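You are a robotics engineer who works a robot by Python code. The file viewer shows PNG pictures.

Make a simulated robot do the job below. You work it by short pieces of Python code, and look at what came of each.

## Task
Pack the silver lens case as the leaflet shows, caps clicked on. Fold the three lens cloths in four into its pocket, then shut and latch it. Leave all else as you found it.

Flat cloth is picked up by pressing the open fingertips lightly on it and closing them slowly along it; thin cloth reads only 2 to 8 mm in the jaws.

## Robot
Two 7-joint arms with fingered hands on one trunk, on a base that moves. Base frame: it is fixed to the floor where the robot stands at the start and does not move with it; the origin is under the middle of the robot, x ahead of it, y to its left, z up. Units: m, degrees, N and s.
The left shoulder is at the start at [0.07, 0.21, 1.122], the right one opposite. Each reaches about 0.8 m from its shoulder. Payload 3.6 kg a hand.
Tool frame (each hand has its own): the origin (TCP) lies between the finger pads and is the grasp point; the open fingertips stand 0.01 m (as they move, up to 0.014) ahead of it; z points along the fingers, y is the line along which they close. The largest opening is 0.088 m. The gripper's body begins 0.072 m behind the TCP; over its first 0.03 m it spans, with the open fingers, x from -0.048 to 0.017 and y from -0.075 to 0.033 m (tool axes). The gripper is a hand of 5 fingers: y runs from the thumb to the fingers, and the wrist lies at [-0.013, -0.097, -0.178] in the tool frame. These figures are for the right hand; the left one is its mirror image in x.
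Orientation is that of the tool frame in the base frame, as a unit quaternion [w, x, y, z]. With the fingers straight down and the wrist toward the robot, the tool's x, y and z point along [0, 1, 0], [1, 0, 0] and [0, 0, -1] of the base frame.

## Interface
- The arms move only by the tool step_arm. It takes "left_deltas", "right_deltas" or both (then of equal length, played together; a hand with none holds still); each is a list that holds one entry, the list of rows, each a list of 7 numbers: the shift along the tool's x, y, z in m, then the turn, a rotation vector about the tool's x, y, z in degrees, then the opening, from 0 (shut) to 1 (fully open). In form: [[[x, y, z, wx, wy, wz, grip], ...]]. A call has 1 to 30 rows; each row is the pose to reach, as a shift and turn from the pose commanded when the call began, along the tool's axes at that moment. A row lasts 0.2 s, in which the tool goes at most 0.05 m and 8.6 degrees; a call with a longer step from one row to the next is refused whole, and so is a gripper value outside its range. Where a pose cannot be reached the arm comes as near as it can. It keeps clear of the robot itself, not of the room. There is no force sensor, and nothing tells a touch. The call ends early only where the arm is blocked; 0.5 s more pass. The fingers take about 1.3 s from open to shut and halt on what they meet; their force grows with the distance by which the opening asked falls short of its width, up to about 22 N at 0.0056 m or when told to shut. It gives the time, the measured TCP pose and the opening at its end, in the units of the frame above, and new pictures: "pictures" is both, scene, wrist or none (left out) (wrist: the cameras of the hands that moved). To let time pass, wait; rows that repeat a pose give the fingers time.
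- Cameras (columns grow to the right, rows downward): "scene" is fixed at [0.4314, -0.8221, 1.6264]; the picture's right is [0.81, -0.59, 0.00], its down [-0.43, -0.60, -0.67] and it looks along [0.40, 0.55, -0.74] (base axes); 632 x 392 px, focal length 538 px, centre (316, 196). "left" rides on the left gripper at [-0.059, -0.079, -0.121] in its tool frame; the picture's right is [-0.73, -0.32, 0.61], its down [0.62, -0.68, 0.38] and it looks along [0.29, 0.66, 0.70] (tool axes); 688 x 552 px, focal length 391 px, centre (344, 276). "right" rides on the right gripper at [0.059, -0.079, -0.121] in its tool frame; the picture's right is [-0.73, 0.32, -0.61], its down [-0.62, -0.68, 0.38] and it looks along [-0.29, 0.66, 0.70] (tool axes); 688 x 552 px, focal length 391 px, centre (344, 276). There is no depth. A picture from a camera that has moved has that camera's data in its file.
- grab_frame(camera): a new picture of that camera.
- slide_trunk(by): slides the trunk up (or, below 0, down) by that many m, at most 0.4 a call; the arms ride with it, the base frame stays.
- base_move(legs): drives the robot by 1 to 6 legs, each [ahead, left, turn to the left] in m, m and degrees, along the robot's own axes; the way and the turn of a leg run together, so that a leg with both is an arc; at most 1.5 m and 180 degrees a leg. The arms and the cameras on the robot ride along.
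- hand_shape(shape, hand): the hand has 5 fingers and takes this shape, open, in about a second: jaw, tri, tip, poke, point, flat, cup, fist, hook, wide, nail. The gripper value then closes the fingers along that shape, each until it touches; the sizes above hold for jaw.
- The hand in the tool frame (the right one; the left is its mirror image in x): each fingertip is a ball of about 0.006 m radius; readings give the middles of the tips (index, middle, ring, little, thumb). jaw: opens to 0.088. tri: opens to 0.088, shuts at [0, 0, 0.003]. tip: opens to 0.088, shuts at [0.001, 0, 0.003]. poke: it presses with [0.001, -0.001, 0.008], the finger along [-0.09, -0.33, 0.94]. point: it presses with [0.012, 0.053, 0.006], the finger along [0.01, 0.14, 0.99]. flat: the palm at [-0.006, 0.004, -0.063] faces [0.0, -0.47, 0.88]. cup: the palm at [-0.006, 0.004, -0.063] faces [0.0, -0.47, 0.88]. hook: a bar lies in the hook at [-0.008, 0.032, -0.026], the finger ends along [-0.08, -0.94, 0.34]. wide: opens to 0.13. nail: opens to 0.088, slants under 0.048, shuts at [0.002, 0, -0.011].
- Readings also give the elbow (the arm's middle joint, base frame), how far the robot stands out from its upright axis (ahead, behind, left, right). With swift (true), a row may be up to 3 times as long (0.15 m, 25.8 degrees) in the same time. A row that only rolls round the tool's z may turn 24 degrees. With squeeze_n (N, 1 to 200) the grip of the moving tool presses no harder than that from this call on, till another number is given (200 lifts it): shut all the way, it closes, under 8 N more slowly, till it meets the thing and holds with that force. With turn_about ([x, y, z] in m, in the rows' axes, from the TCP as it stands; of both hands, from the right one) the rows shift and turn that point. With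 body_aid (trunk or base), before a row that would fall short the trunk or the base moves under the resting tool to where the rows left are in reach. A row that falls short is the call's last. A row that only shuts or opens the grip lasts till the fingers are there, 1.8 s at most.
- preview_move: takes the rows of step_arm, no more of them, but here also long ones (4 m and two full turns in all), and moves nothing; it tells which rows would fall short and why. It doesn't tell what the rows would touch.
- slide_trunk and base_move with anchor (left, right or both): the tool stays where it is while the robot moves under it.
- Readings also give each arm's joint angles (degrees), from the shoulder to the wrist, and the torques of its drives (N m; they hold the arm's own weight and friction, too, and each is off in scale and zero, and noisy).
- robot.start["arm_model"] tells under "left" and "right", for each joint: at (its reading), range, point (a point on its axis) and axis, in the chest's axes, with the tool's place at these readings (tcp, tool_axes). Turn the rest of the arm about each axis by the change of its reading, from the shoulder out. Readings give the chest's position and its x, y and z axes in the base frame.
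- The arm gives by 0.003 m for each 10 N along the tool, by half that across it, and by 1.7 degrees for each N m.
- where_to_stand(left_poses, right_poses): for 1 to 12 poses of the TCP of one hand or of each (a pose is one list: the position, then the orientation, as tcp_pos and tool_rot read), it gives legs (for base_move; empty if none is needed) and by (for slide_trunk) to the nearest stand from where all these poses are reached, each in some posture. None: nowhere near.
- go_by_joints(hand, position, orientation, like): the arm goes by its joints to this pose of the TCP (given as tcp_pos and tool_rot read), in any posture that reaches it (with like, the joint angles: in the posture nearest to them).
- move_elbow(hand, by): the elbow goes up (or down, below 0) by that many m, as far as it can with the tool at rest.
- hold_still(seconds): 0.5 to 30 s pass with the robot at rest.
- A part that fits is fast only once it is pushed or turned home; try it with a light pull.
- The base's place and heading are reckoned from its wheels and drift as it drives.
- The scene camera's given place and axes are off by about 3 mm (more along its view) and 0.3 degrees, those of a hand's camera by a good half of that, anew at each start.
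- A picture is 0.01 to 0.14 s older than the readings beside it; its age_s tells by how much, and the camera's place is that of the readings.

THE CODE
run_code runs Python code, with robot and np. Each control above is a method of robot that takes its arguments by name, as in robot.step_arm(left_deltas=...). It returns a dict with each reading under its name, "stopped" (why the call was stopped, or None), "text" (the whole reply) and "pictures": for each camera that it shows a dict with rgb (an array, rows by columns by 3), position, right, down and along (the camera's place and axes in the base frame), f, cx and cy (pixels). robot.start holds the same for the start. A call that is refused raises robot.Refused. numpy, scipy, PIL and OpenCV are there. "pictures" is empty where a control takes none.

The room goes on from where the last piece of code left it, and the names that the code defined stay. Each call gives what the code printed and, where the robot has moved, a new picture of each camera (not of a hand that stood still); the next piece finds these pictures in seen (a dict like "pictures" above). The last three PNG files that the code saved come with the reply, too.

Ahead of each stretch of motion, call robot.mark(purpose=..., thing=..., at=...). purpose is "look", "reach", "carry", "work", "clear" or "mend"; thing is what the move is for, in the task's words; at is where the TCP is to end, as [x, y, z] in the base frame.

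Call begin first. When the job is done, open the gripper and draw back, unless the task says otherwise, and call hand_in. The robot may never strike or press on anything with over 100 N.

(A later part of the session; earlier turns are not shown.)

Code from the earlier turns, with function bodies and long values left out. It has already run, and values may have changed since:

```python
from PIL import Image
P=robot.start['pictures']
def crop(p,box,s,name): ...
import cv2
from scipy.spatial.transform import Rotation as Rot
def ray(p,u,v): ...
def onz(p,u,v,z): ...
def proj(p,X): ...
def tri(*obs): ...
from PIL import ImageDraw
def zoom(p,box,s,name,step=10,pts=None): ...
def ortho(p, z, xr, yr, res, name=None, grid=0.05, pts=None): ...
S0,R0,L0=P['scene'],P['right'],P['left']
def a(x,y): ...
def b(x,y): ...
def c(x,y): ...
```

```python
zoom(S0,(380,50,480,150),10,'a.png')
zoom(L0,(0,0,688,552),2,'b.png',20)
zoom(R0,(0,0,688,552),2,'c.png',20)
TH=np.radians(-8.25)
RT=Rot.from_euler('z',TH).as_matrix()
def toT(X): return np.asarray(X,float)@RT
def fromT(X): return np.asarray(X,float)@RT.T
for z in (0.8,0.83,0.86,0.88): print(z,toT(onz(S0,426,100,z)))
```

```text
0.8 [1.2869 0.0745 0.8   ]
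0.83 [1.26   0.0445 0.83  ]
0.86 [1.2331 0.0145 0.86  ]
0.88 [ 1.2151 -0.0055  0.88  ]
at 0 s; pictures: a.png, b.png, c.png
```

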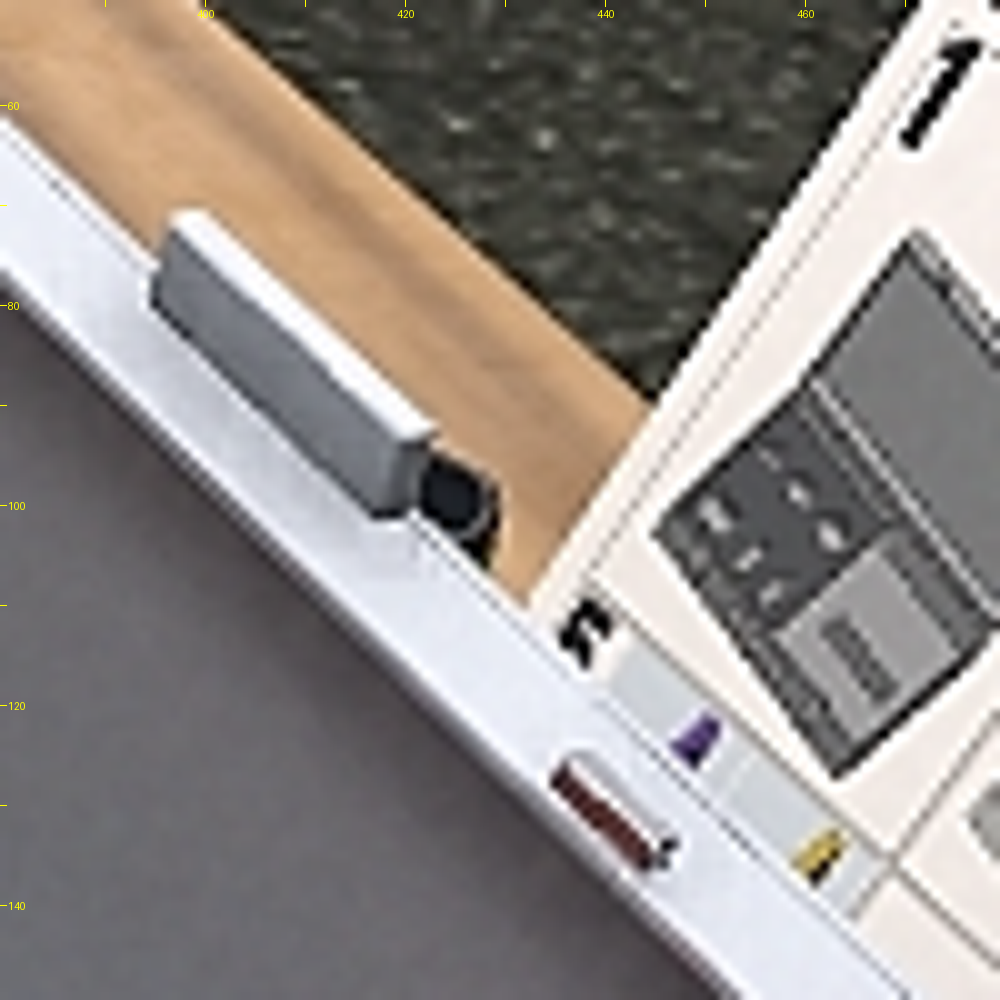

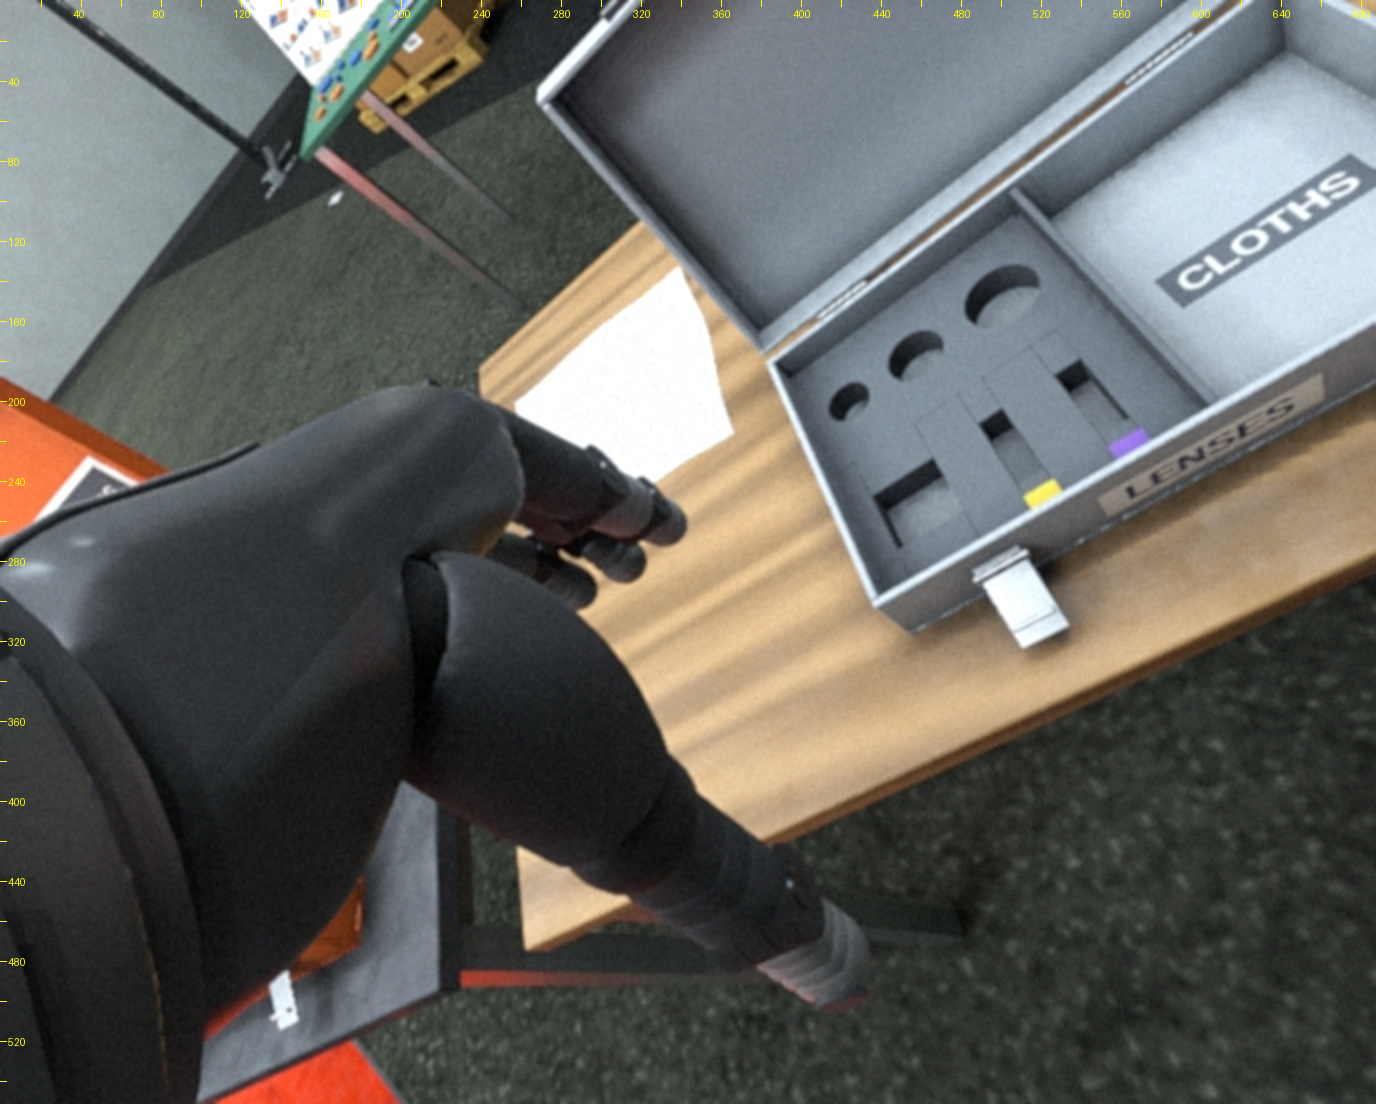

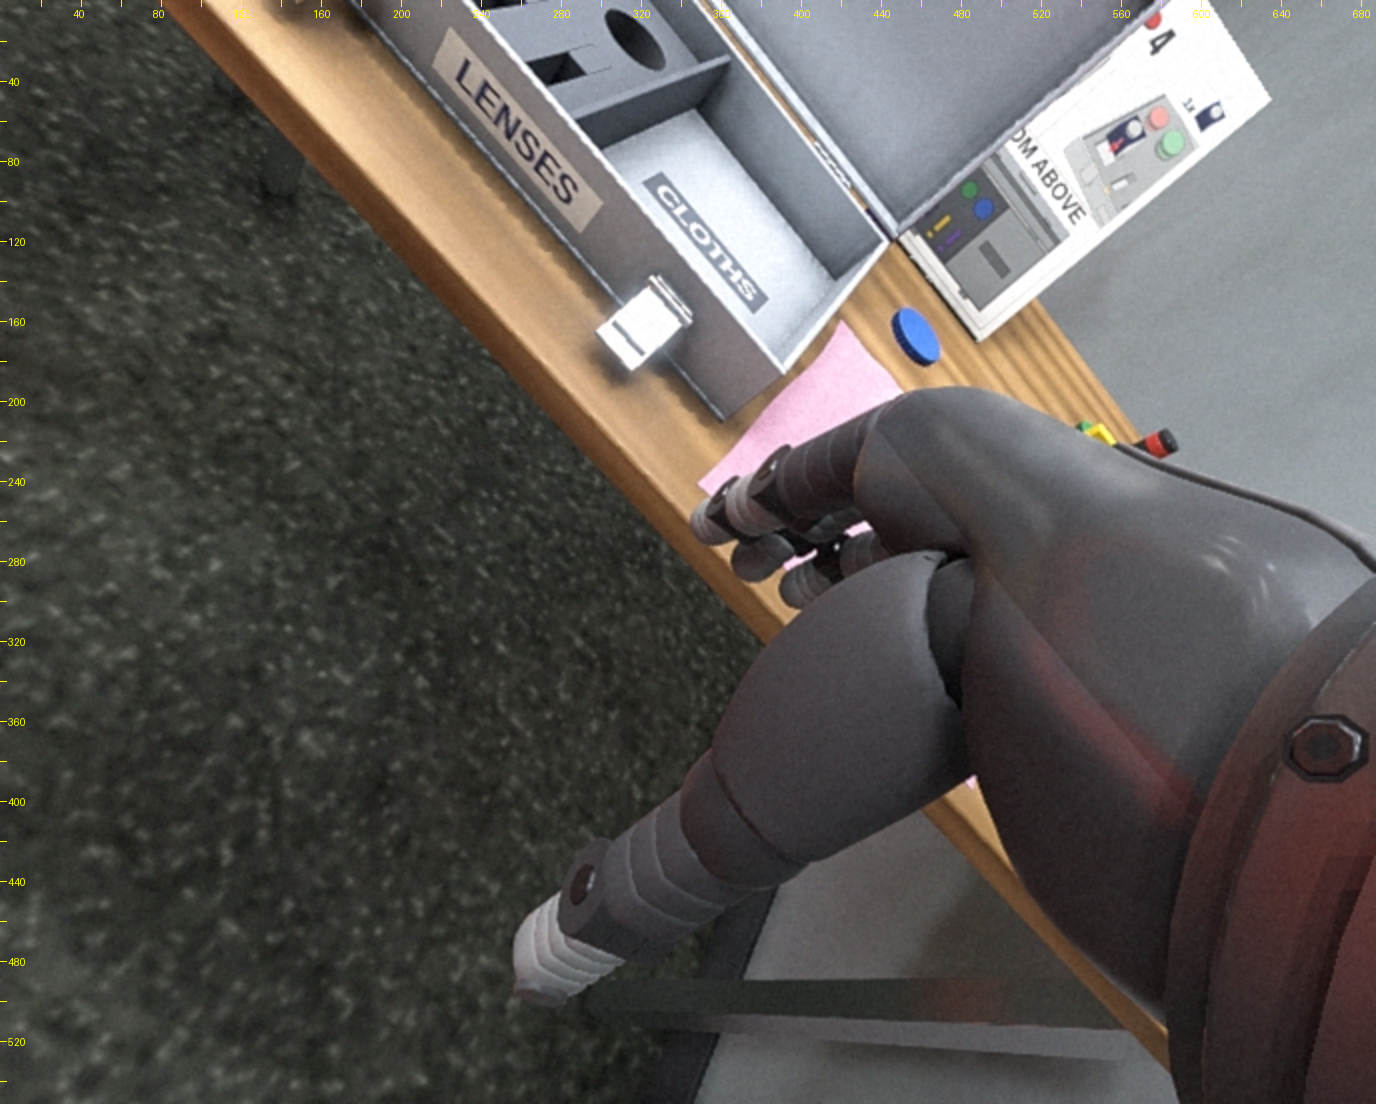

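```python
for uv in [(370,500),(350,550),(385,455),(345,500),(325,550)]: print('wall/floor',uv,onz(R0,*uv,0),toT(onz(R0,*uv,0)))
print('leg R',toT(onz(R0,300,500,0)))
print('leg L',toT(onz(L0,480,462,0)),toT(onz(S0,211,293,0)),toT(onz(R0,140,93,0)))
print('table corners',toT(onz(L0,263,474,.8)),toT(onz(L0,240,185,.8)),toT(onz(S0,383,36,.8)))
print('post',[toT(onz(S0,585,105,z)) for z in (0,.4,.8)], toT(onz(S0,563,40,0)))
print('green table legs',toT(onz(L0,262,153,0)),toT(onz(L0,258,112,0)))
AM=robot.start['arm_model']
def fk(side,q,full=False):
    m=AM[side];T=np.eye(4);pts=[];axs=[]
    for i in range(7):
        ax=np.array(m['axis'][i]);ax=ax/np.linalg.norm(ax);p=np.array(m['point'][i])
        pts.append(T[:3,:3]@p+T[:3,3]);axs.append(T[:3,:3]@ax)
        R=Rot.from_rotvec(ax*np.radians(q[i]-m['at'][i])).as_matrix()
        A=np.eye(4);A[:3,:3]=R;A[:3,3]=p-R@p;T=T@A
    pos=T[:3,:3]@np.array(m['tcp'])+T[:3,3];Rm=T[:3,:3]@np.array(m['tool_axes']).T
    return (pos,Rm,np.array(pts),np.array(axs)) if full else (pos,Rm)
for s in ('left','right'):
    p,Rm,pts,axs=fk(s,[0,0,0,2,0,0,0],True);print(s,p);print(Rm);print(pts);print(axs)
```

```text
wall/floor (370, 500) [ 0.6594 -1.2025  0.    ] [ 0.8251 -1.0954  0.    ]
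wall/floor (350, 550) [ 0.5135 -1.1787  0.    ] [ 0.6773 -1.0928  0.    ]
wall/floor (385, 455) [ 0.8092 -1.2155  0.    ] [ 0.9753 -1.0868  0.    ]
wall/floor (345, 500) [ 0.6206 -1.1121  0.    ] [ 0.7738 -1.0115  0.    ]
wall/floor (325, 550) [ 0.4835 -1.0965  0.    ] [ 0.6358 -1.0157  0.    ]
leg R [ 0.6915 -0.8769  0.    ]
leg L [0.6937 0.3224 0.    ] [0.6939 0.3253 0.    ] [1.3229 0.3344 0.    ]
table corners [0.656  0.3759 0.8   ] [1.3415 0.3714 0.8   ] [1.3515 0.3737 0.8   ]
post [array([2.6629, 0.485 , 0.    ]), array([2.142 , 0.1809, 0.4   ]), array([ 1.6211, -0.1233,  0.8   ])] [2.9958 0.9633 0.    ]
green table legs [2.9726 0.9581 0.    ] [3.5098 0.9348 0.    ]
left [ 0.0568  0.1982 -0.8001]
[[ 0.      0.8205 -0.5716]
 [ 1.     -0.0009 -0.0013]
 [-0.0016 -0.5716 -0.8205]]
[[ 0.0673  0.1442  0.0001]
 [ 0.0673  0.2121 -0.    ]
 [ 0.0675  0.212  -0.092 ]
 [ 0.0971  0.2116 -0.3068]
 [ 0.0715  0.2114 -0.401 ]
 [ 0.0788  0.2111 -0.5989]
 [ 0.081   0.211  -0.6538]]
[[ 0.     -1.      0.0016]
 [ 1.      0.      0.0024]
 [-0.0024  0.0016  1.    ]
 [-0.     -1.      0.0015]
 [-0.0373  0.0015  0.9993]
 [-0.     -1.      0.0015]
 [-0.0373  0.0015  0.9993]]
right [ 0.0569 -0.197  -0.7994]
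[[-0.      0.8206 -0.5716]
 [ 1.     -0.0009 -0.0014]
 [-0.0017 -0.5716 -0.8206]]
[[ 0.0673 -0.1405  0.0005]
 [ 0.0673 -0.2084  0.0007]
 [ 0.0676 -0.2085 -0.0913]
 [ 0.0973 -0.2088 -0.306 ]
 [ 0.0717 -0.209  -0.4002]
 [ 0.0791 -0.2093 -0.5981]
 [ 0.0811 -0.2094 -0.6531]]
[[ 0.     -1.      0.0016]
 [-1.     -0.     -0.0024]
 [ 0.0024 -0.0017 -1.    ]
 [ 0.0001 -1.      0.0016]
 [ 0.0373 -0.0016 -0.9993]
 [ 0.     -1.      0.0016]
 [ 0.0374 -0.0016 -0.9993]]
at 0 s; pictures: none, as the robot has not moved
```

```python
lib=r'''
ST=dict(robot.start)
def upd(r):
    for k,v in r.items():
        if k!='pictures': ST[k]=v
    return r
def q2R(q): return Rot.from_quat([q[1],q[2],q[3],q[0]]).as_matrix()
def R2q(R):
    q=Rot.from_matrix(R).as_quat(); return [float(q[3]),float(q[0]),float(q[1]),float(q[2])]
RD=np.array([[0,1,0],[1,0,0],[0,0,-1.]])
def ori(yaw=0,pitch=0,roll=0):
    # in the table frame T: yaw of tool y; pitch>0 tips the fingers forward; roll>0 tips them to the left
    return Rot.from_euler('z',yaw,degrees=True).as_matrix()@Rot.from_euler('y',-pitch,degrees=True).as_matrix()@Rot.from_euler('x',roll,degrees=True).as_matrix()@RD
def ypr(R):
    e=Rot.from_matrix(R@RD.T).as_euler('ZYX',degrees=True); return np.array([e[0],-e[1],e[2]])
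def pose(s): return toT(ST[s+'_tcp_pos']),RT.T@q2R(ST[s+'_tool_rot'])
def baseT():
    x,y,h=ST['robot x, y, heading']; p=toT([x,y,0]); return np.array([p[0],p[1],h-np.degrees(TH)])
def chestT(): return toT(ST['chest position']),RT.T@np.array(ST['chest axes']).T
def show():
    for s in ('left','right'):
        p,R=pose(s); print(s,p,'ypr',ypr(R).round(1),'open',ST[s+'_opening'],ST[s+'_shape'],'q',ST[s+'_joint angles'],'elb',toT(ST[s+'_elbow']).round(3))
    print('base',baseT(),'chest z',ST['chest position'][2],'t',ST['time_s'],'stopped',ST['stopped'])
def camT(p):
    q=dict(p)
    for k in ('position','right','down','along'): q[k]=toT(p[k])
    return q
def cam_at(s,p,R):
    m=1 if s=='right' else -1
    al=np.array([-.29*m,.66,.70]);rt=np.array([-.73,.32*m,-.61*m]);dn=np.array([-.62*m,-.68,.38])
    return dict(position=p+R@np.array([.059*m,-.079,-.121]),along=R@al,right=R@rt,down=R@dn,f=391.,cx=344.,cy=276.)
def ik(s,p,R,q0,chest=None,it=80):
    cp,cR=chest if chest is not None else chestT()
    pt=cR.T@(np.asarray(p)-cp);Rt=cR.T@R
    rg=np.array(AM[s]['range']);q=np.array(q0,float)
    for k in range(it):
        pos,Rm,pts,axs=fk(s,q,True)
        e=np.r_[pt-pos,0.2*Rot.from_matrix(Rt@Rm.T).as_rotvec()]
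        if np.linalg.norm(e)<2e-4: break
        J=np.r_[np.cross(axs,pos-pts).T,0.2*axs.T]
        free=np.ones(7,bool)
        for _ in range(3):
            Jf=J*free
            dq=np.degrees(Jf.T@np.linalg.solve(Jf@Jf.T+1e-4*np.eye(6),e))
            hit=((q<=rg[:,0]+1.01)&(dq<0))|((q>=rg[:,1]-1.01)&(dq>0))
            if not (hit&free).any(): break
            free&=~hit
        mx=np.abs(dq).max()
        if mx>15: dq*=15/mx
        q=np.clip(q+dq,rg[:,0]+1,rg[:,1]-1)
    return q,float(np.linalg.norm(e)),(pts@cR.T+cp)
def chest_of(a,b,h,z): return np.array([a,b,z]),Rot.from_euler('z',h,degrees=True).as_matrix()
from scipy.spatial.transform import Slerp
def path(p0,R0,g0,keys,v=0.04,w=7.5,blend=0.04,vend=None):
    # keys: (pos,R or None,grip or None); corners are rounded; eases in and out
    Ps=[np.array(p0,float)];Rs=[R0];Gs=[g0]
    for k in keys:
        Ps.append(np.array(k[0],float) if k[0] is not None else Ps[-1]);Rs.append(k[1] if len(k)>1 and k[1] is not None else Rs[-1]);Gs.append(k[2] if len(k)>2 and k[2] is not None else Gs[-1])
    Ps=np.array(Ps);n=len(Ps)
    c=[max(np.linalg.norm(Ps[i+1]-Ps[i])/v,np.degrees(Rot.from_matrix(Rs[i].T@Rs[i+1]).magnitude())/w,1e-3) for i in range(n-1)]
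    S=np.r_[0,np.cumsum(c)];sl=Slerp(S,Rot.from_matrix(np.array(Rs)))
    def lin(s): return np.array([np.interp(s,S,Ps[:,j]) for j in range(3)])
    def at(s):
        for i in range(1,n-1):
            l0=np.linalg.norm(Ps[i]-Ps[i-1]);l1=np.linalg.norm(Ps[i+1]-Ps[i])
            if min(l0,l1)<1e-5: continue
            b0=c[i-1]*min(.45,blend/l0);b1=c[i]*min(.45,blend/l1)
            if S[i]-b0<s<S[i]+b1:
                t=.5*(s-S[i]+b0)/b0 if s<S[i] else .5+.5*(s-S[i])/b1
                return (1-t)**2*lin(S[i]-b0)+2*t*(1-t)*Ps[i]+t*t*lin(S[i]+b1)
        return lin(s)
    L=S[-1];N=max(1,int(np.ceil(L-1e-6)))
    while True:
        wt=np.minimum(1,np.minimum((np.arange(N)+1)*.5,(N-np.arange(N))*.38))
        if wt.sum()>=L-1e-9: break
        N+=1
    ss=np.minimum(np.cumsum(wt)/wt.sum()*L,L)
    return [(at(s),sl(s).as_matrix(),float(np.interp(s,S,Gs))) for s in ss]
GR={'left':1.0,'right':1.0}
CMD={'left':None,'right':None}
def cur(s): return CMD[s] if CMD[s] is not None else pose(s)
def rows_of(p0,R0,pl):
    return [[float(x) for x in np.r_[R0.T@(p-p0),np.degrees(Rot.from_matrix(R0.T@R).as_rotvec()),min(1,max(0,g))]] for p,R,g in pl]
def plan(s,keys,**kw):
    p0,R0=cur(s); return path(p0,R0,GR[s],keys,**kw)
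def play(left=None,right=None,**kw):
    pl={k:list(v) for k,v in (('left',left),('right',right)) if v}
    n=max(len(v) for v in pl.values())
    for k in pl: pl[k]+=[pl[k][-1]]*(n-len(pl[k]))
    nc=int(np.ceil(n/30));m=int(np.ceil(n/nc))
    for i in range(0,n,m):
        a={k+'_deltas':[rows_of(*cur(k),v[i:i+m])] for k,v in pl.items()}
        r=upd(robot.step_arm(**a,**kw))
        bad=bool(r['stopped'])
        for k,v in pl.items():
            e=v[i:i+m][-1];GR[k]=e[2];CMD[k]=(e[0],e[1])
            err=np.linalg.norm(pose(k)[0]-e[0])
            if err>0.004: print(k,'off by',(pose(k)[0]-e[0]).round(4))
            if bad: CMD[k]=None
        if bad: print('STOPPED',r['stopped']);print(r['text'][:600]);return r
    return r
def go(s,keys,v=0.04,w=7.5,blend=0.04,**kw): return play(**{s:plan(s,keys,v=v,w=w,blend=blend)},**kw)
def grip(s,g,n=1,**kw):
    p,R=cur(s); return play(**{s:[(p,R,g)]*n},**kw)
def prev(s,pl):
    if len(pl)>30: pl=[pl[int(round(i))] for i in np.linspace(0,len(pl)-1,30)]
    r=robot.preview_move(**{s+'_deltas':[rows_of(*cur(s),pl)]}); return r['text']
def mark(pu,th,at): robot.mark(purpose=pu,thing=th,at=[round(float(x),4) for x in fromT(at)])
def drive(a,b,h,**kw):
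    B=baseT();c,s=np.cos(np.radians(B[2])),np.sin(np.radians(B[2]))
    d=np.array([c*(a-B[0])+s*(b-B[1]),-s*(a-B[0])+c*(b-B[1])]);t=np.radians(h-B[2])
    if abs(t)>1e-4:
        V=np.array([[np.sin(t),-(1-np.cos(t))],[1-np.cos(t),np.sin(t)]])/t; d=np.linalg.solve(V,d)
    r=upd(robot.base_move(legs=[[float(d[0]),float(d[1]),float(np.degrees(t))]],**kw));CMD['left']=CMD['right']=None
    if r['stopped']: print('STOPPED',r['stopped'])
    return r
def trunk(by,**kw):
    r=upd(robot.slide_trunk(by=float(by),**kw));CMD['left']=CMD['right']=None; return r
def grab(c):
    r=robot.grab_frame(camera=c); return camT(r['pictures'][c])
'''
open('lib.py','w').write(lib);exec(lib)
show()
S0T,R0T,L0T=camT(S0),camT(R0),camT(L0)
HM=np.array([(345,262),(390,225),(430,208),(455,195),(490,195),(560,225),(688,270),(688,552),(590,552),(582,500),(520,460),(488,390),(440,410),(400,432),(310,475),(275,502),(255,490),(258,460),(300,420),(355,378),(365,345),(395,308),(390,295),(365,285)])
MASK={'right':np.zeros((552,688),np.uint8)};cv2.fillPoly(MASK['right'],[HM],1);MASK['left']=MASK['right'][:,::-1].copy()
def vis(s,p,R,pts):
    c=cam_at(s,np.array(p),R);uv=proj(c,pts);ok=((pts-c['position'])@c['along']>0.02)&(uv[:,0]>3)&(uv[:,0]<684)&(uv[:,1]>3)&(uv[:,1]<548)
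    ok[ok]&=MASK[s][uv[ok,1].astype(int),uv[ok,0].astype(int)]==0
    return ok
A,B=np.meshgrid(np.linspace(.68,1.33,12),np.linspace(-.92,-.35,12));pts=np.c_[A.ravel(),B.ravel(),np.full(144,.81)]
res=[]
for aa in (.65,.75,.85):
  for bb in (-.55,-.65,-.75):
    for yaw in (-60,-45,-30,-15,0):
      for pit in (-30,-15,0,15):
        res.append((vis('right',[aa,bb,1.18],ori(yaw,pit),pts).mean().round(2),aa,bb,yaw,pit))
print(sorted(res)[::-1][:25])
print('red lens',tri((S0T,632,300),(R0T,583,219))[0], [onz(R0T,583,219,z) for z in (.85,.86,.87)])
```

```text
left [ 0.5726 -0.0212  1.1253] ypr [ 8.3 -0.   0. ] open 0.0876 jaw q [119.6, -1.5, -97.1, 68.6, -94.5, 80.9, -109.0] elb [0.31 0.22 1.27]
right [ 0.4453 -0.3535  0.958 ] ypr [ 7.9 -0.1  0.4] open 0.0876 jaw q [-1.4, 143.6, -36.1, 129.5, 49.5, -0.5, 81.4] elb [ 0.156 -0.388  1.358]
base [-0.0002  0.0037  8.25  ] chest z 1.122 t 0.0 stopped None
[(np.float64(0.88), 0.65, -0.55, -15, 15), (np.float64(0.85), 0.65, -0.55, -15, 0), (np.float64(0.85), 0.65, -0.75, 0, 0), (np.float64(0.84), 0.65, -0.65, -15, 0), (np.float64(0.83), 0.75, -0.55, -30, 0), (np.float64(0.83), 0.65, -0.55, -30, 0), (np.float64(0.83), 0.65, -0.65, 0, 0), (np.float64(0.81), 0.65, -0.65, 0, 15), (np.float64(0.8), 0.65, -0.65, -15, 15), (np.float64(0.79), 0.75, -0.55, -15, 0), (np.float64(0.79), 0.75, -0.65, -15, 0), (np.float64(0.78), 0.85, -0.55, -30, -15), (np.float64(0.78), 0.75, -0.75, 0, 0), (np.float64(0.78), 0.65, -0.55, 0, 15), (np.float64(0.78), 0.65, -0.55, -30, 15), (np.float64(0.78), 0.65, -0.75, 0, 15), (np.float64(0.77), 0.75, -0.55, -30, -15), (np.float64(0.77), 0.75, -0.65, 0, -15), (np.float64(0.76), 0.85, -0.55, -15, -15), (np.float64(0.76), 0.75, -0.55, -15, -15), (np.float64(0.76), 0.75, -0.65, 0, 0), (np.float64(0.76), 0.65, -0.55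, -15, -15), (np.float64(0.76), 0.65, -0.65, -15, -15), (np.float64(0.76), 0.65, -0.75, 0, -15), (np.float64(0.75), 0.85, -0.65, -15, -15)]
red lens [ 1.1238 -0.6308  0.9122] [array([ 1.2205, -0.7247,  0.85  ]), array([ 1.183 , -0.7065,  0.86  ]), array([ 1.1454, -0.6882,  0.87  ])]
at 0 s; pictures: none, as the robot has not moved
```

```python
print('lid TL',tri((S0T,342.5,40),(L0T,269,48)))
print('leaflet TR',tri((S0T,536,305),(R0T,489.5,170.5)))
print(proj(S0T,np.array([[.33,0,.2],[.6,0,.2],[.33,0,.8],[.5,0,.6],[.33,-.2,.8]])))
def rel(p,h=None,B=None):
    B=baseT() if B is None else B
    R=Rot.from_euler('z',B[2],degrees=True).as_matrix(); return R@np.array(p)+np.array([B[0],B[1],0])
h=baseT()[2]
for yaw in (-50,-40,-30,-20):
  print(yaw,[vis('right',[.72,-.45,1.16],ori(yaw,p),pts).mean().round(2) for p in (0,10,20)])
pr=plan('right',[(rel([.39,-.45,1.16]),ori(h-30,10),1)])
pl=plan('left',[(rel([.50,.22,1.16]),ori(h-25,20),1)])
print(prev('right',pr));print(prev('left',pl))
for s,p in (('right',pr),('left',pl)):
    q=ST[s+'_joint angles']
    for P_,R_,g in p: q,e,pt=ik(s,P_,R_,q)
    print(q,e,pt[3])
```

```text
lid TL (array([1.0013, 0.0116, 1.0825]), [0.0004, 0.0004])
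leaflet TR (array([ 1.1147, -0.4943,  0.8013]), [0.0015, 0.0015])
[[113.483  399.9874]
 [209.4829 355.772 ]
 [ 22.9711 271.5619]
 [140.3178 293.3317]
 [ 40.2601 362.6485]]
-50 [np.float64(0.81), np.float64(0.76), np.float64(0.67)]
-40 [np.float64(0.86), np.float64(0.83), np.float64(0.74)]
-30 [np.float64(0.83), np.float64(0.87), np.float64(0.81)]
-20 [np.float64(0.78), np.float64(0.74), np.float64(0.74)]
every row is in reach
right fingertips at the last pose, as now bent (base frame): [[0.434, -0.465, 1.168], [0.428, -0.478, 1.167], [0.42, -0.49, 1.17], [0.409, -0.498, 1.185], [0.346, -0.421, 1.151]]
every row is in reach
left fingertips at the last pose, as now bent (base frame): [[0.539, 0.201, 1.176], [0.546, 0.213, 1.175], [0.551, 0.226, 1.178], [0.55, 0.241, 1.192], [0.456, 0.245, 1.143]]
[ 26.256  146.     -21.1558 122.7771 103.6712 -42.1162  52.6025] 9.943705405338261e-05 [ 0.0407 -0.3888  1.3571]
[ 123.042    71.6533  -93.5335  118.6668  -92.2195   57.4803 -150.9747] 5.855190748257101e-06 [0.1026 0.5123 1.1883]
at 0 s; pictures: scene
```

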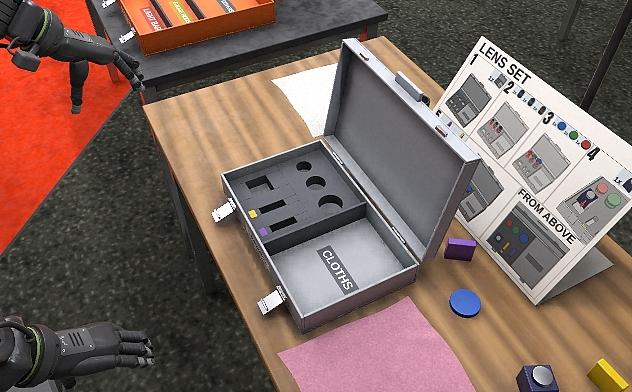

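```python
mark('look','the parts on the table',rel([.39,-.45,1.16]))
play(left=pl,right=pr);show()
mark('look','the parts on the table',[.72,-.47,1.16])
drive(.33,-.02,0);show()
```

```text
left [0.4612 0.2941 1.1606] ypr [-16.8  19.9  -0.1] open 0.0876 jaw q [133.6, 71.6, -105.1, 119.0, -90.0, 54.5, -151.1] elb [0.093 0.512 1.201]
right [ 0.4483 -0.3846  1.1607] ypr [-21.3  10.1  -0.2] open 0.0876 jaw q [35.8, 126.8, -15.1, 123.2, 91.3, -63.4, 55.5] elb [ 0.055 -0.457  1.282]
base [-0.0002  0.0037  8.25  ] chest z 1.1215 t 4.9 stopped None
left [0.831  0.1992 1.1609] ypr [-25.   20.   -0.1] open 0.0876 jaw q [133.6, 71.6, -105.1, 119.0, -90.0, 54.5, -151.0] elb [0.497 0.466 1.201]
right [ 0.7213 -0.4709  1.1611] ypr [-29.6  10.1  -0.2] open 0.0876 jaw q [35.9, 126.8, -15.1, 123.2, 91.4, -63.5, 55.4] elb [ 0.322 -0.487  1.282]
base [ 0.3368 -0.0228  0.05  ] chest z 1.1215 t 8.0 stopped None
at 8 s; pictures: scene, right, left
```

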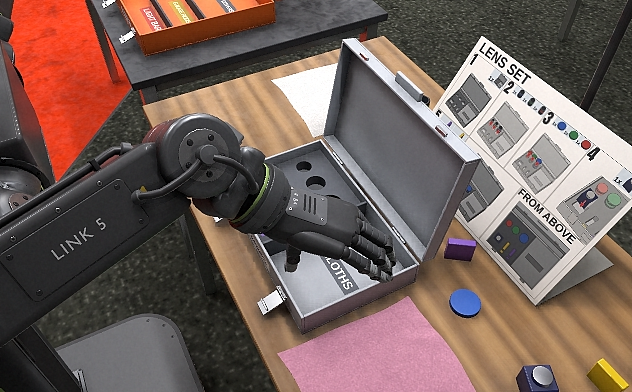

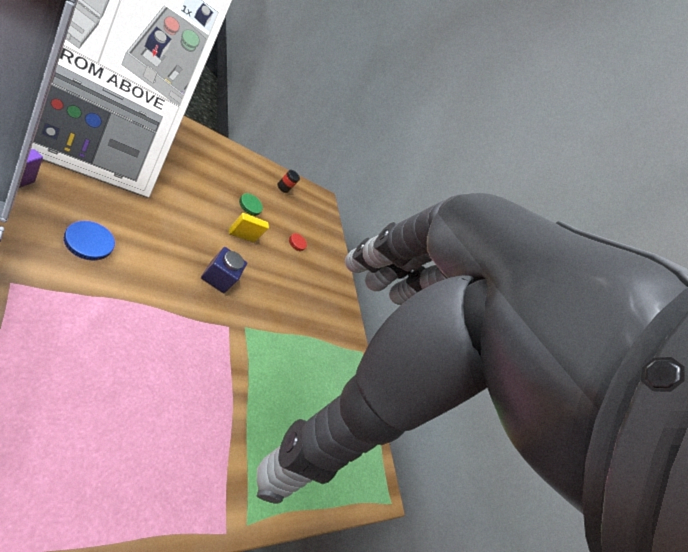

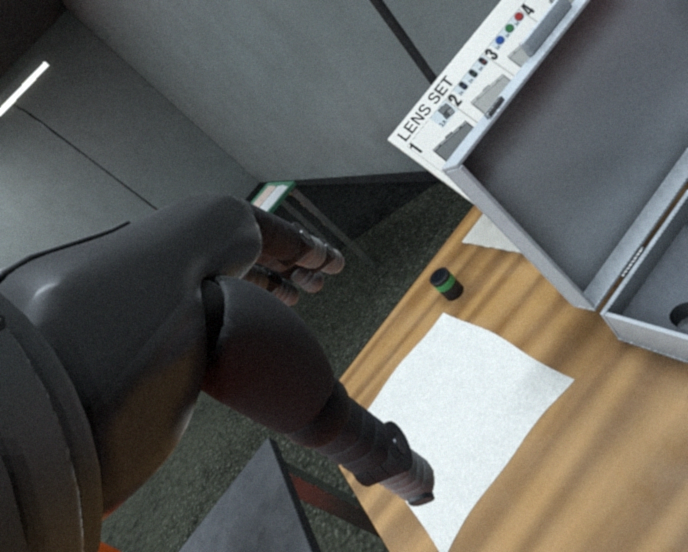

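```python
S1,R1,L1=[camT(seen[k]) for k in ('scene','right','left')]
ortho(R1,0.80,(0.6,1.4),(-1.0,-0.2),0.0008,'a.png',0.05)
ortho(L1,0.80,(0.6,1.4),(-0.4,0.4),0.0008,'b.png',0.05)
zoom(S1,(0,150,260,392),4,'c.png')
for z in (0.15,.2,.25,.3,.35): print(z,onz(S1,178,322,z),onz(S1,150,314,z),onz(S1,203,390,z),onz(S1,57,347,z))
print(ST['stands out'])
```

```text
0.15 [0.5549 0.1753 0.15  ] [0.4868 0.2422 0.15  ] [ 0.5506 -0.0618  0.15  ] [0.2125 0.2619 0.15  ]
0.2 [0.5545 0.1439 0.2   ] [0.4888 0.2085 0.2   ] [ 0.5504 -0.0852  0.2   ] [0.2238 0.2275 0.2   ]
0.25 [0.5542 0.1125 0.25  ] [0.4907 0.1748 0.25  ] [ 0.5502 -0.1085  0.25  ] [0.235  0.1932 0.25  ]
0.3 [0.5539 0.0811 0.3   ] [0.4927 0.1412 0.3   ] [ 0.55   -0.1319  0.3   ] [0.2463 0.1589 0.3   ]
0.35 [0.5535 0.0497 0.35  ] [0.4947 0.1075 0.35  ] [ 0.5498 -0.1553  0.35  ] [0.2575 0.1246 0.35  ]
[0.56, 0.27, 0.56, 0.54]
at 8 s; pictures: a.png, b.png, c.png
```

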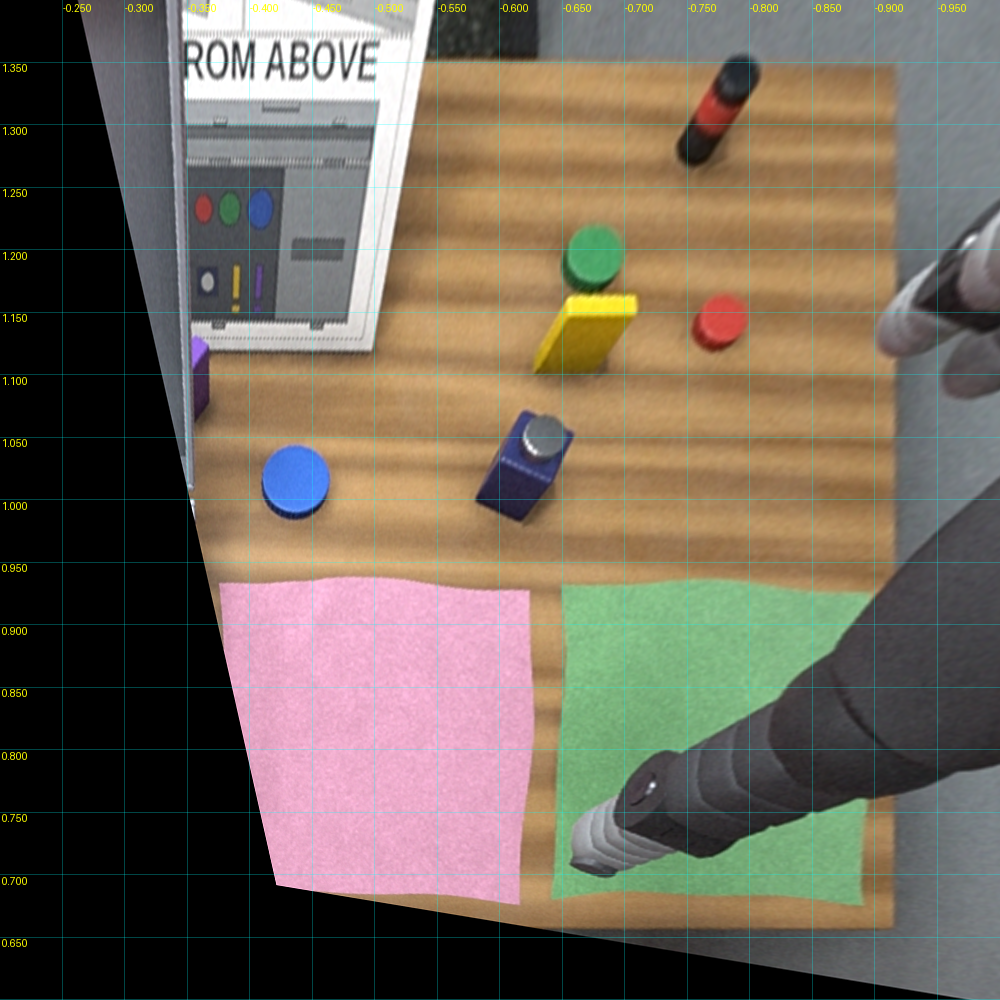

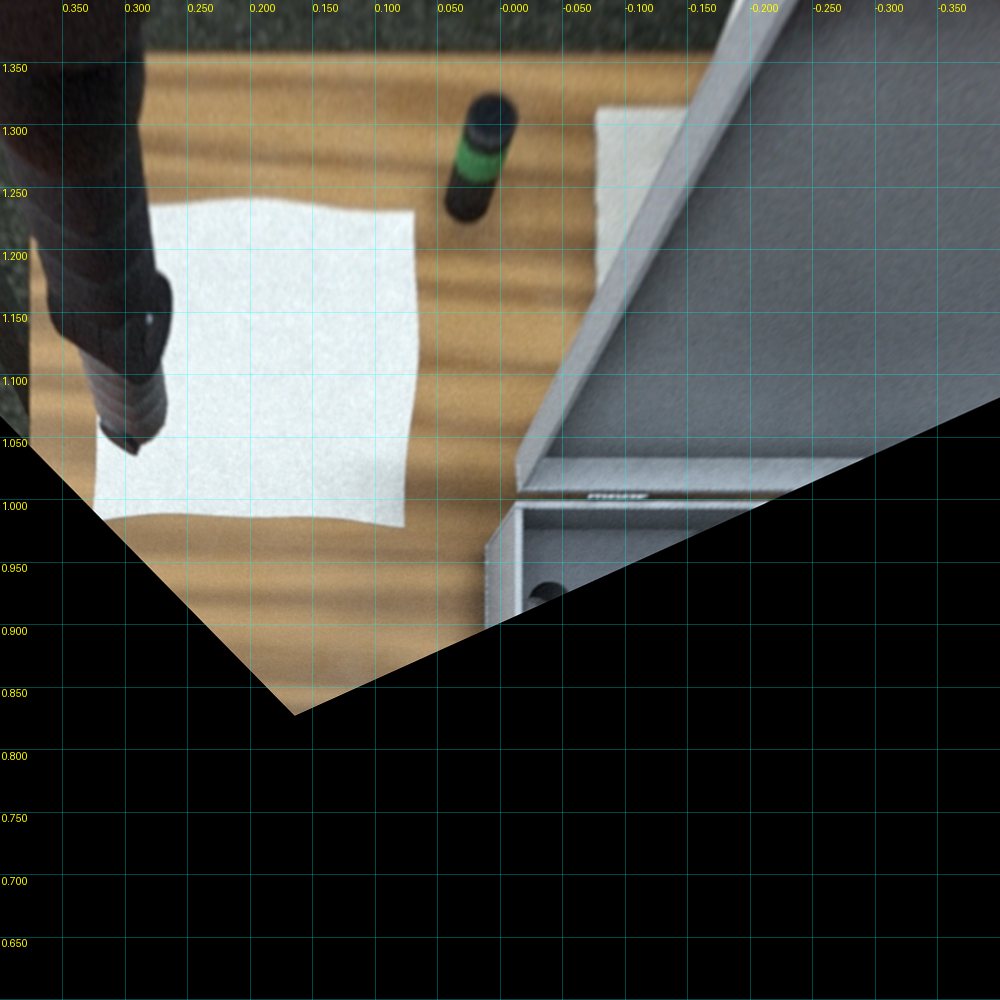

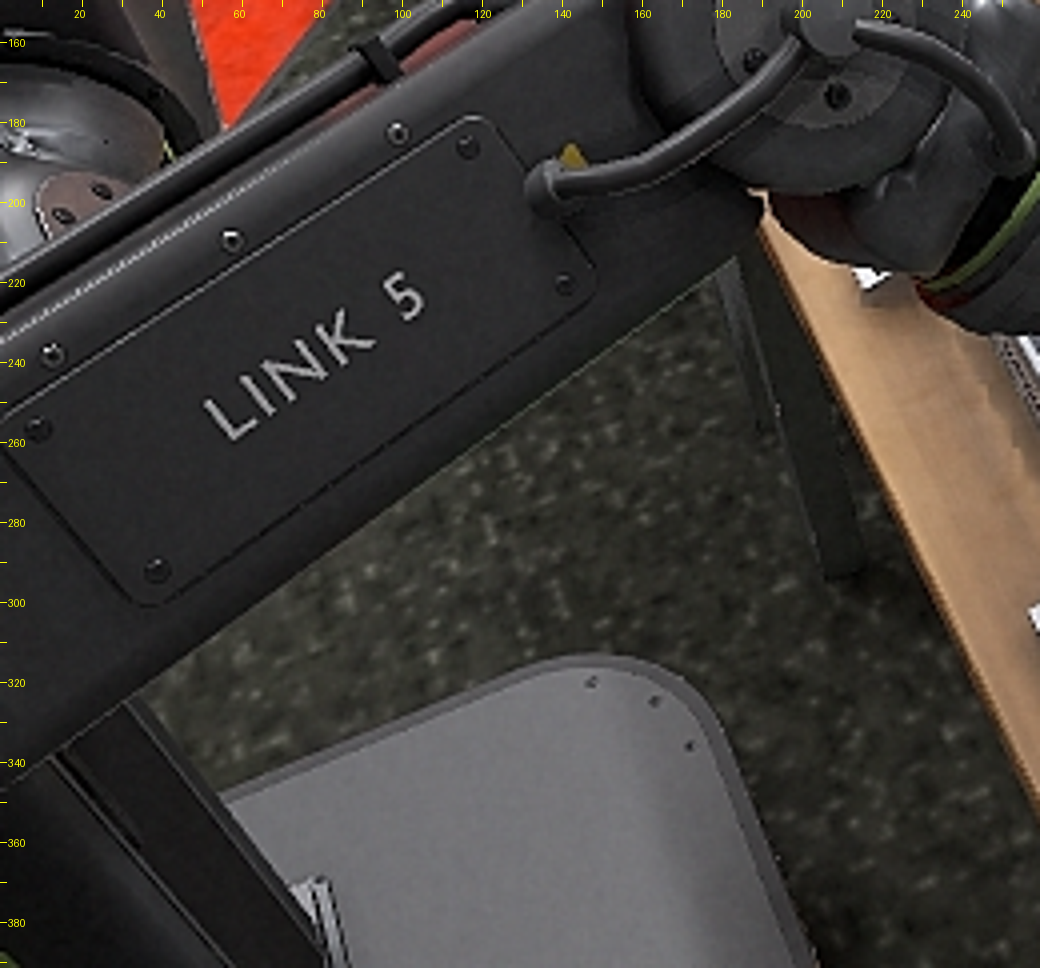

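```python
B=baseT()
cp=np.array([B[0],B[1],0])
pts_=[cp+np.array([x,y,z]) for x,y,z in [(0,0,1.122),(0.067,0.21,1.122),(0.067,-0.21,1.122),(0.15,0,1.122),(0.15,0,.9),(0,0,.9),(0,0,.2),(0,0,.5)]]
print(proj(S1,np.array(pts_)))
im=np.clip((S1['rgb']/255.)**0.5*255,0,255).astype(np.uint8)
Sx=dict(S1);Sx['rgb']=im
zoom(Sx,(0,0,220,392),3.4,'a.png',pts=pts_)
# column edge: vertical plane through the camera
for uv in [(30,326),(55,350),(80,392),(12,340),(55,392)]:
    print(uv,[ (onz(S1,*uv,z)-cp).round(3) for z in (.2,.3,.5)])
zoom(R0T,(330,0,470,130),8,'b.png')
zoom(R1,(0,0,330,300),4,'c.png')
```

```text
[[-63.4281 148.6485]
 [-24.1515  59.2705]
 [  6.9794 237.4137]
 [ 49.7751 116.3261]
 [ 95.5715 214.5518]
 [  5.2262 246.1192]
 [118.1225 406.4018]
 [ 81.6343 354.5983]]
(30, 326) [array([-0.171,  0.356,  0.2  ]), array([-0.145,  0.28 ,  0.3  ]), array([-0.092,  0.128,  0.5  ])]
(55, 350) [array([-0.12 ,  0.243,  0.2  ]), array([-0.097,  0.175,  0.3  ]), array([-0.051,  0.039,  0.5  ])]
(80, 392) [array([-0.081,  0.086,  0.2  ]), array([-0.061,  0.029,  0.3  ]), array([-0.02 , -0.085,  0.5  ])]
(12, 340) [array([-0.224,  0.333,  0.2  ]), array([-0.194,  0.259,  0.3  ]), array([-0.133,  0.11 ,  0.5  ])]
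(55, 392) [array([-0.141,  0.118,  0.2  ]), array([-0.116,  0.058,  0.3  ]), array([-0.068, -0.06 ,  0.5  ])]
at 8 s; pictures: a.png, b.png, c.png
```

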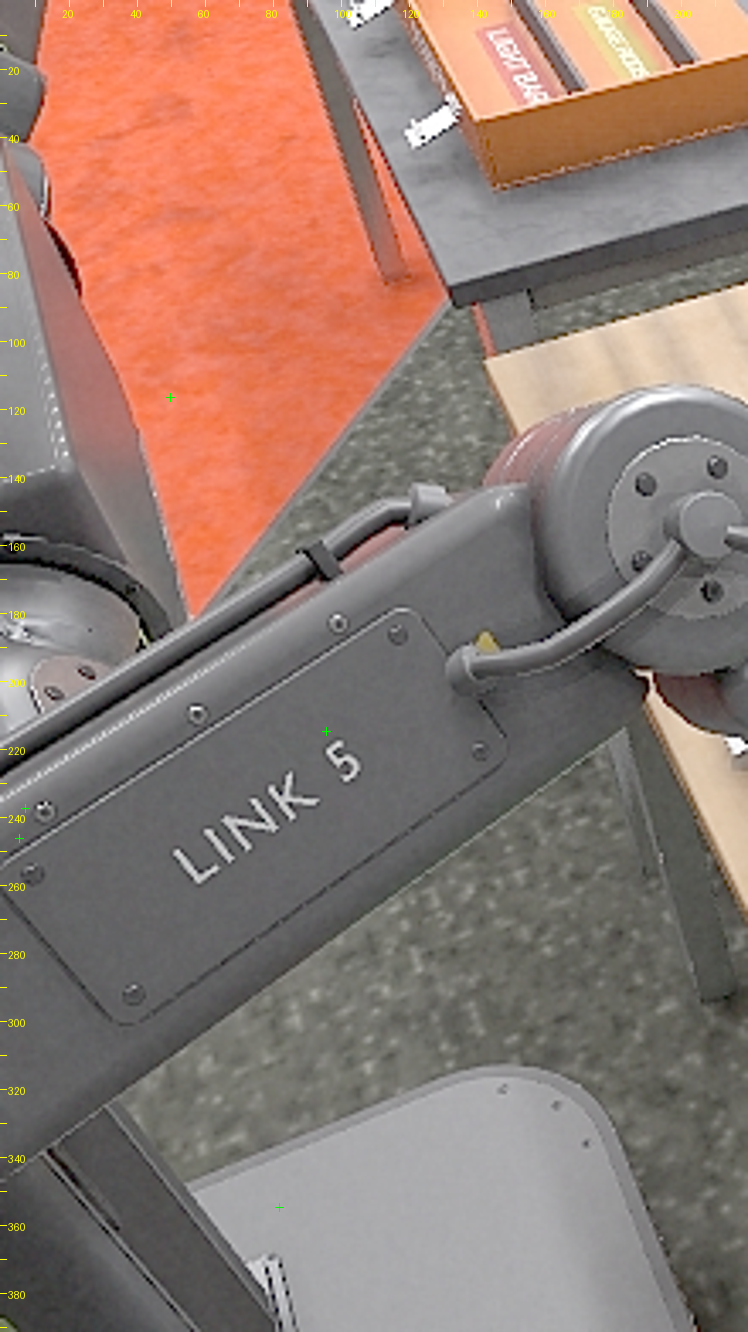

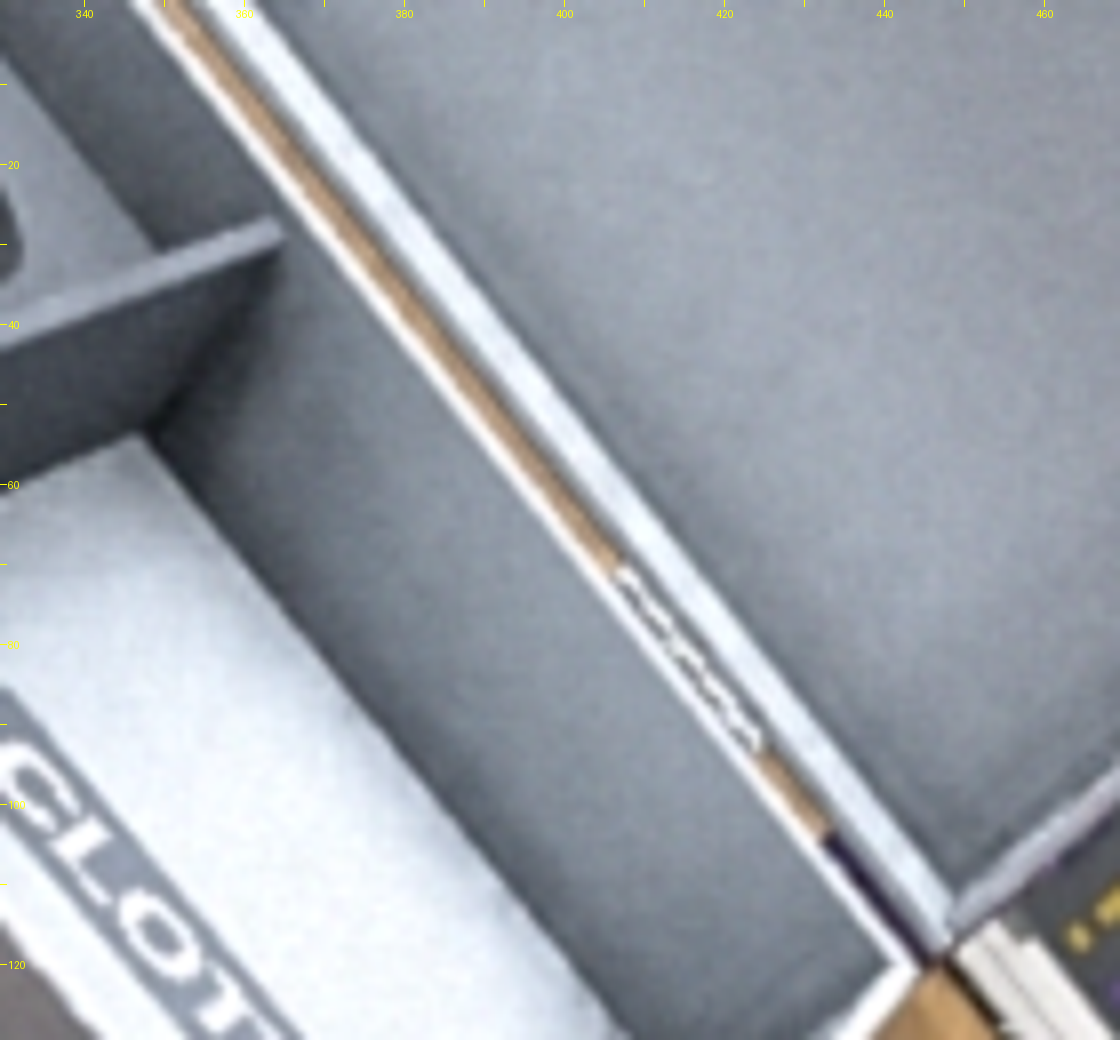

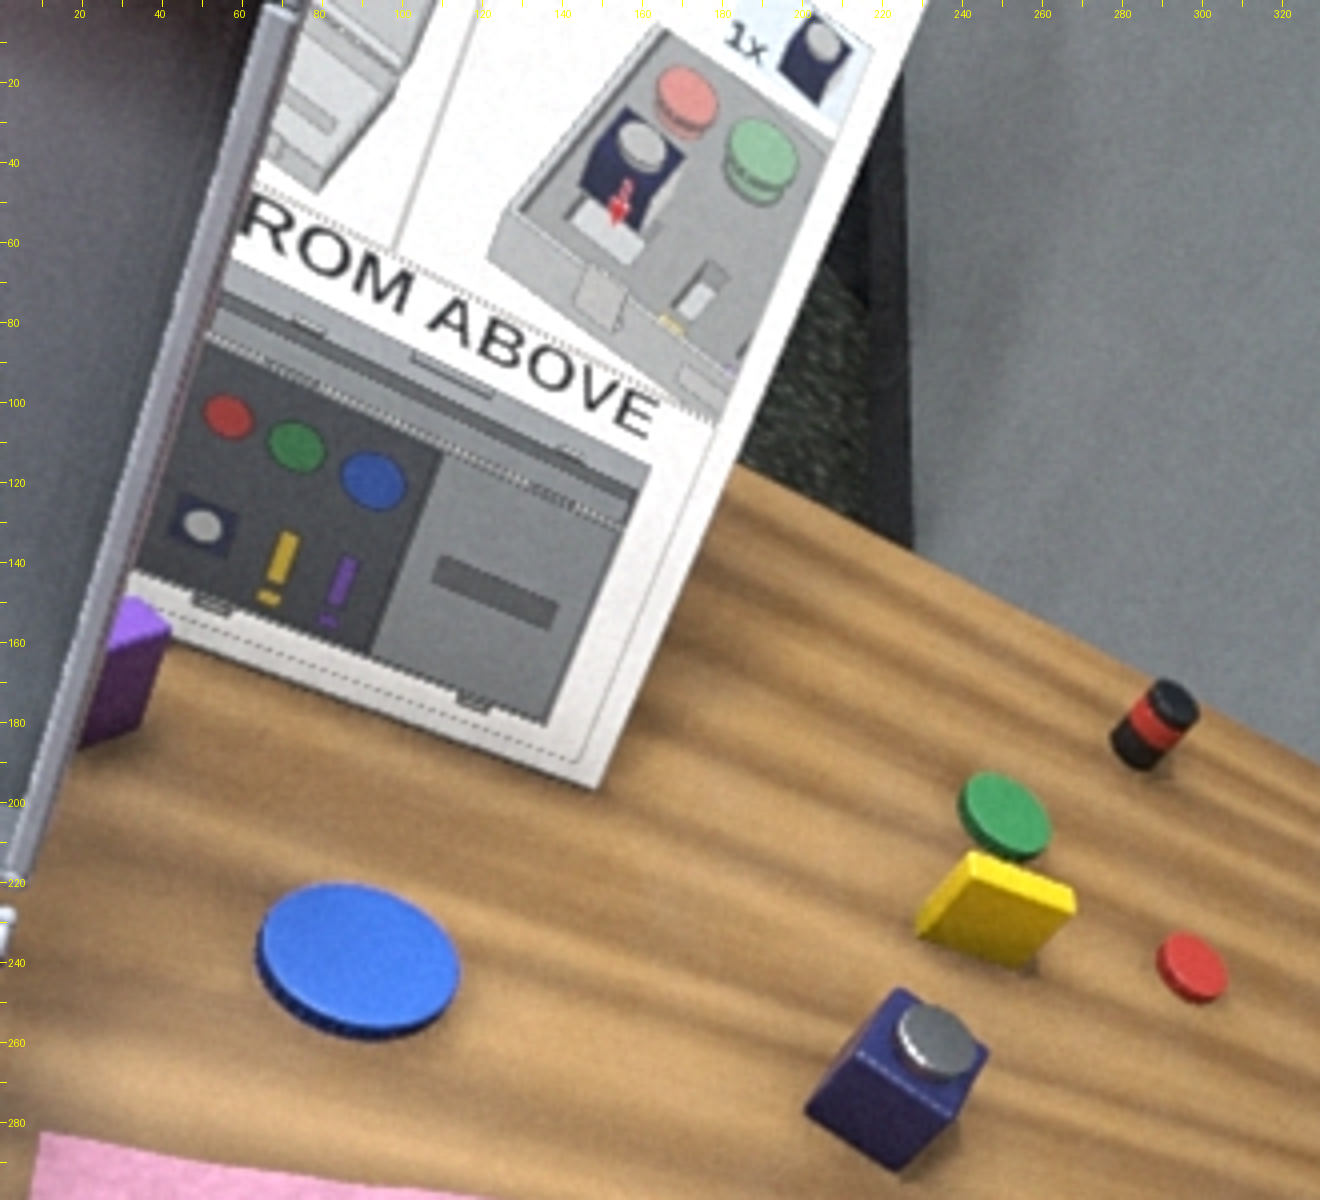

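```python
for z in (1.15,1.17,1.19,1.21): print(z,(onz(S1,20,138,z)-cp).round(3),(onz(S1,0,40,z)-cp).round(3))
for z in (.9,.95,1.0,1.05): print(z,(onz(S1,40,120,z)-cp).round(3))
print('green lens top',tri((S1,424.3,98.8),(L1,441,276)))
print('holes',[toT(x) for x in ([0.8855,-0.1506,0.83],[0.8774,-0.2039,.83],[0.8684,-0.2673,.83])])
# what of the strip behind the lid would the left camera see?
def lid_blocks(c,pts):
    out=[]
    for X in pts:
        o=c['position'];d=X-o;bl=False
        for (h0,t0) in (((0.962,.856),(1.0,1.085)),((.99,.852),(1.03,1.08))):
            n=np.array([t0[1]-h0[1],0,-(t0[0]-h0[0])]);t=(np.array([h0[0],0,h0[1]])-o)@n/(d@n);Y=o+t*d
            bl|=(0<t<1) and -0.355<Y[1]<0.015 and .8<Y[2]<t0[1]
        out.append(bl)
    return np.array(out)
A,Bb=np.meshgrid(np.linspace(1.01,1.1,4),np.linspace(-.3,-.02,10));pts=np.c_[A.ravel(),Bb.ravel(),np.full(40,.84)]
res=[]
for aa in (1.0,1.05,1.1,1.15):
  for bb in (.1,.15):
    for yaw in (-60,-45,-30,-15):
      for pit in (0,15,):
        p=np.array([aa,bb,1.0]);R=ori(yaw,pit);c=cam_at('left',p,R)
        res.append((float((vis('left',p,R,pts)&~lid_blocks(c,pts)).mean()),aa,bb,yaw,pit))
print(sorted(res)[::-1][:25])
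```

```text
1.15 [ 0.111 -0.069  1.15 ] [0.115 0.199 1.15 ]
1.17 [ 0.115 -0.097  1.17 ] [0.118 0.16  1.17 ]
1.19 [ 0.119 -0.124  1.19 ] [0.122 0.121 1.19 ]
1.21 [ 0.123 -0.152  1.21 ] [0.126 0.082 1.21 ]
0.9 [0.104 0.318 0.9  ]
0.95 [0.111 0.246 0.95 ]
1.0 [0.119 0.174 1.   ]
1.05 [0.126 0.102 1.05 ]
green lens top (array([1.2363, 0.0264, 0.8503]), [0.0035, 0.0035])
holes [array([ 0.8979, -0.022 ,  0.83  ]), array([ 0.8976, -0.0759,  0.83  ]), array([ 0.8978, -0.1399,  0.83  ])]
[(0.8, 1.15, 0.15, -60, 15), (0.775, 1.15, 0.1, -60, 0), (0.775, 1.1, 0.15, -60, 15), (0.775, 1.1, 0.15, -60, 0), (0.75, 1.1, 0.1, -60, 0), (0.725, 1.15, 0.1, -60, 15), (0.7, 1.1, 0.1, -60, 15), (0.625, 1.15, 0.15, -60, 0), (0.525, 1.1, 0.1, -45, 0), (0.475, 1.1, 0.15, -45, 0), (0.45, 1.1, 0.15, -45, 15), (0.425, 1.05, 0.15, -60, 15), (0.4, 1.1, 0.1, -45, 15), (0.4, 1.05, 0.15, -60, 0), (0.375, 1.15, 0.1, -45, 0), (0.325, 1.05, 0.15, -45, 0), (0.3, 1.15, 0.15, -45, 0), (0.3, 1.1, 0.1, -30, 0), (0.3, 1.05, 0.15, -45, 15), (0.3, 1.05, 0.1, -60, 15), (0.3, 1.05, 0.1, -60, 0), (0.25, 1.05, 0.15, -30, 0), (0.25, 1.0, 0.15, -60, 15), (0.225, 1.0, 0.15, -60, 0), (0.2, 1.05, 0.15, -30, 15)]
at 8 s; pictures: none, as the robot has not moved
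```

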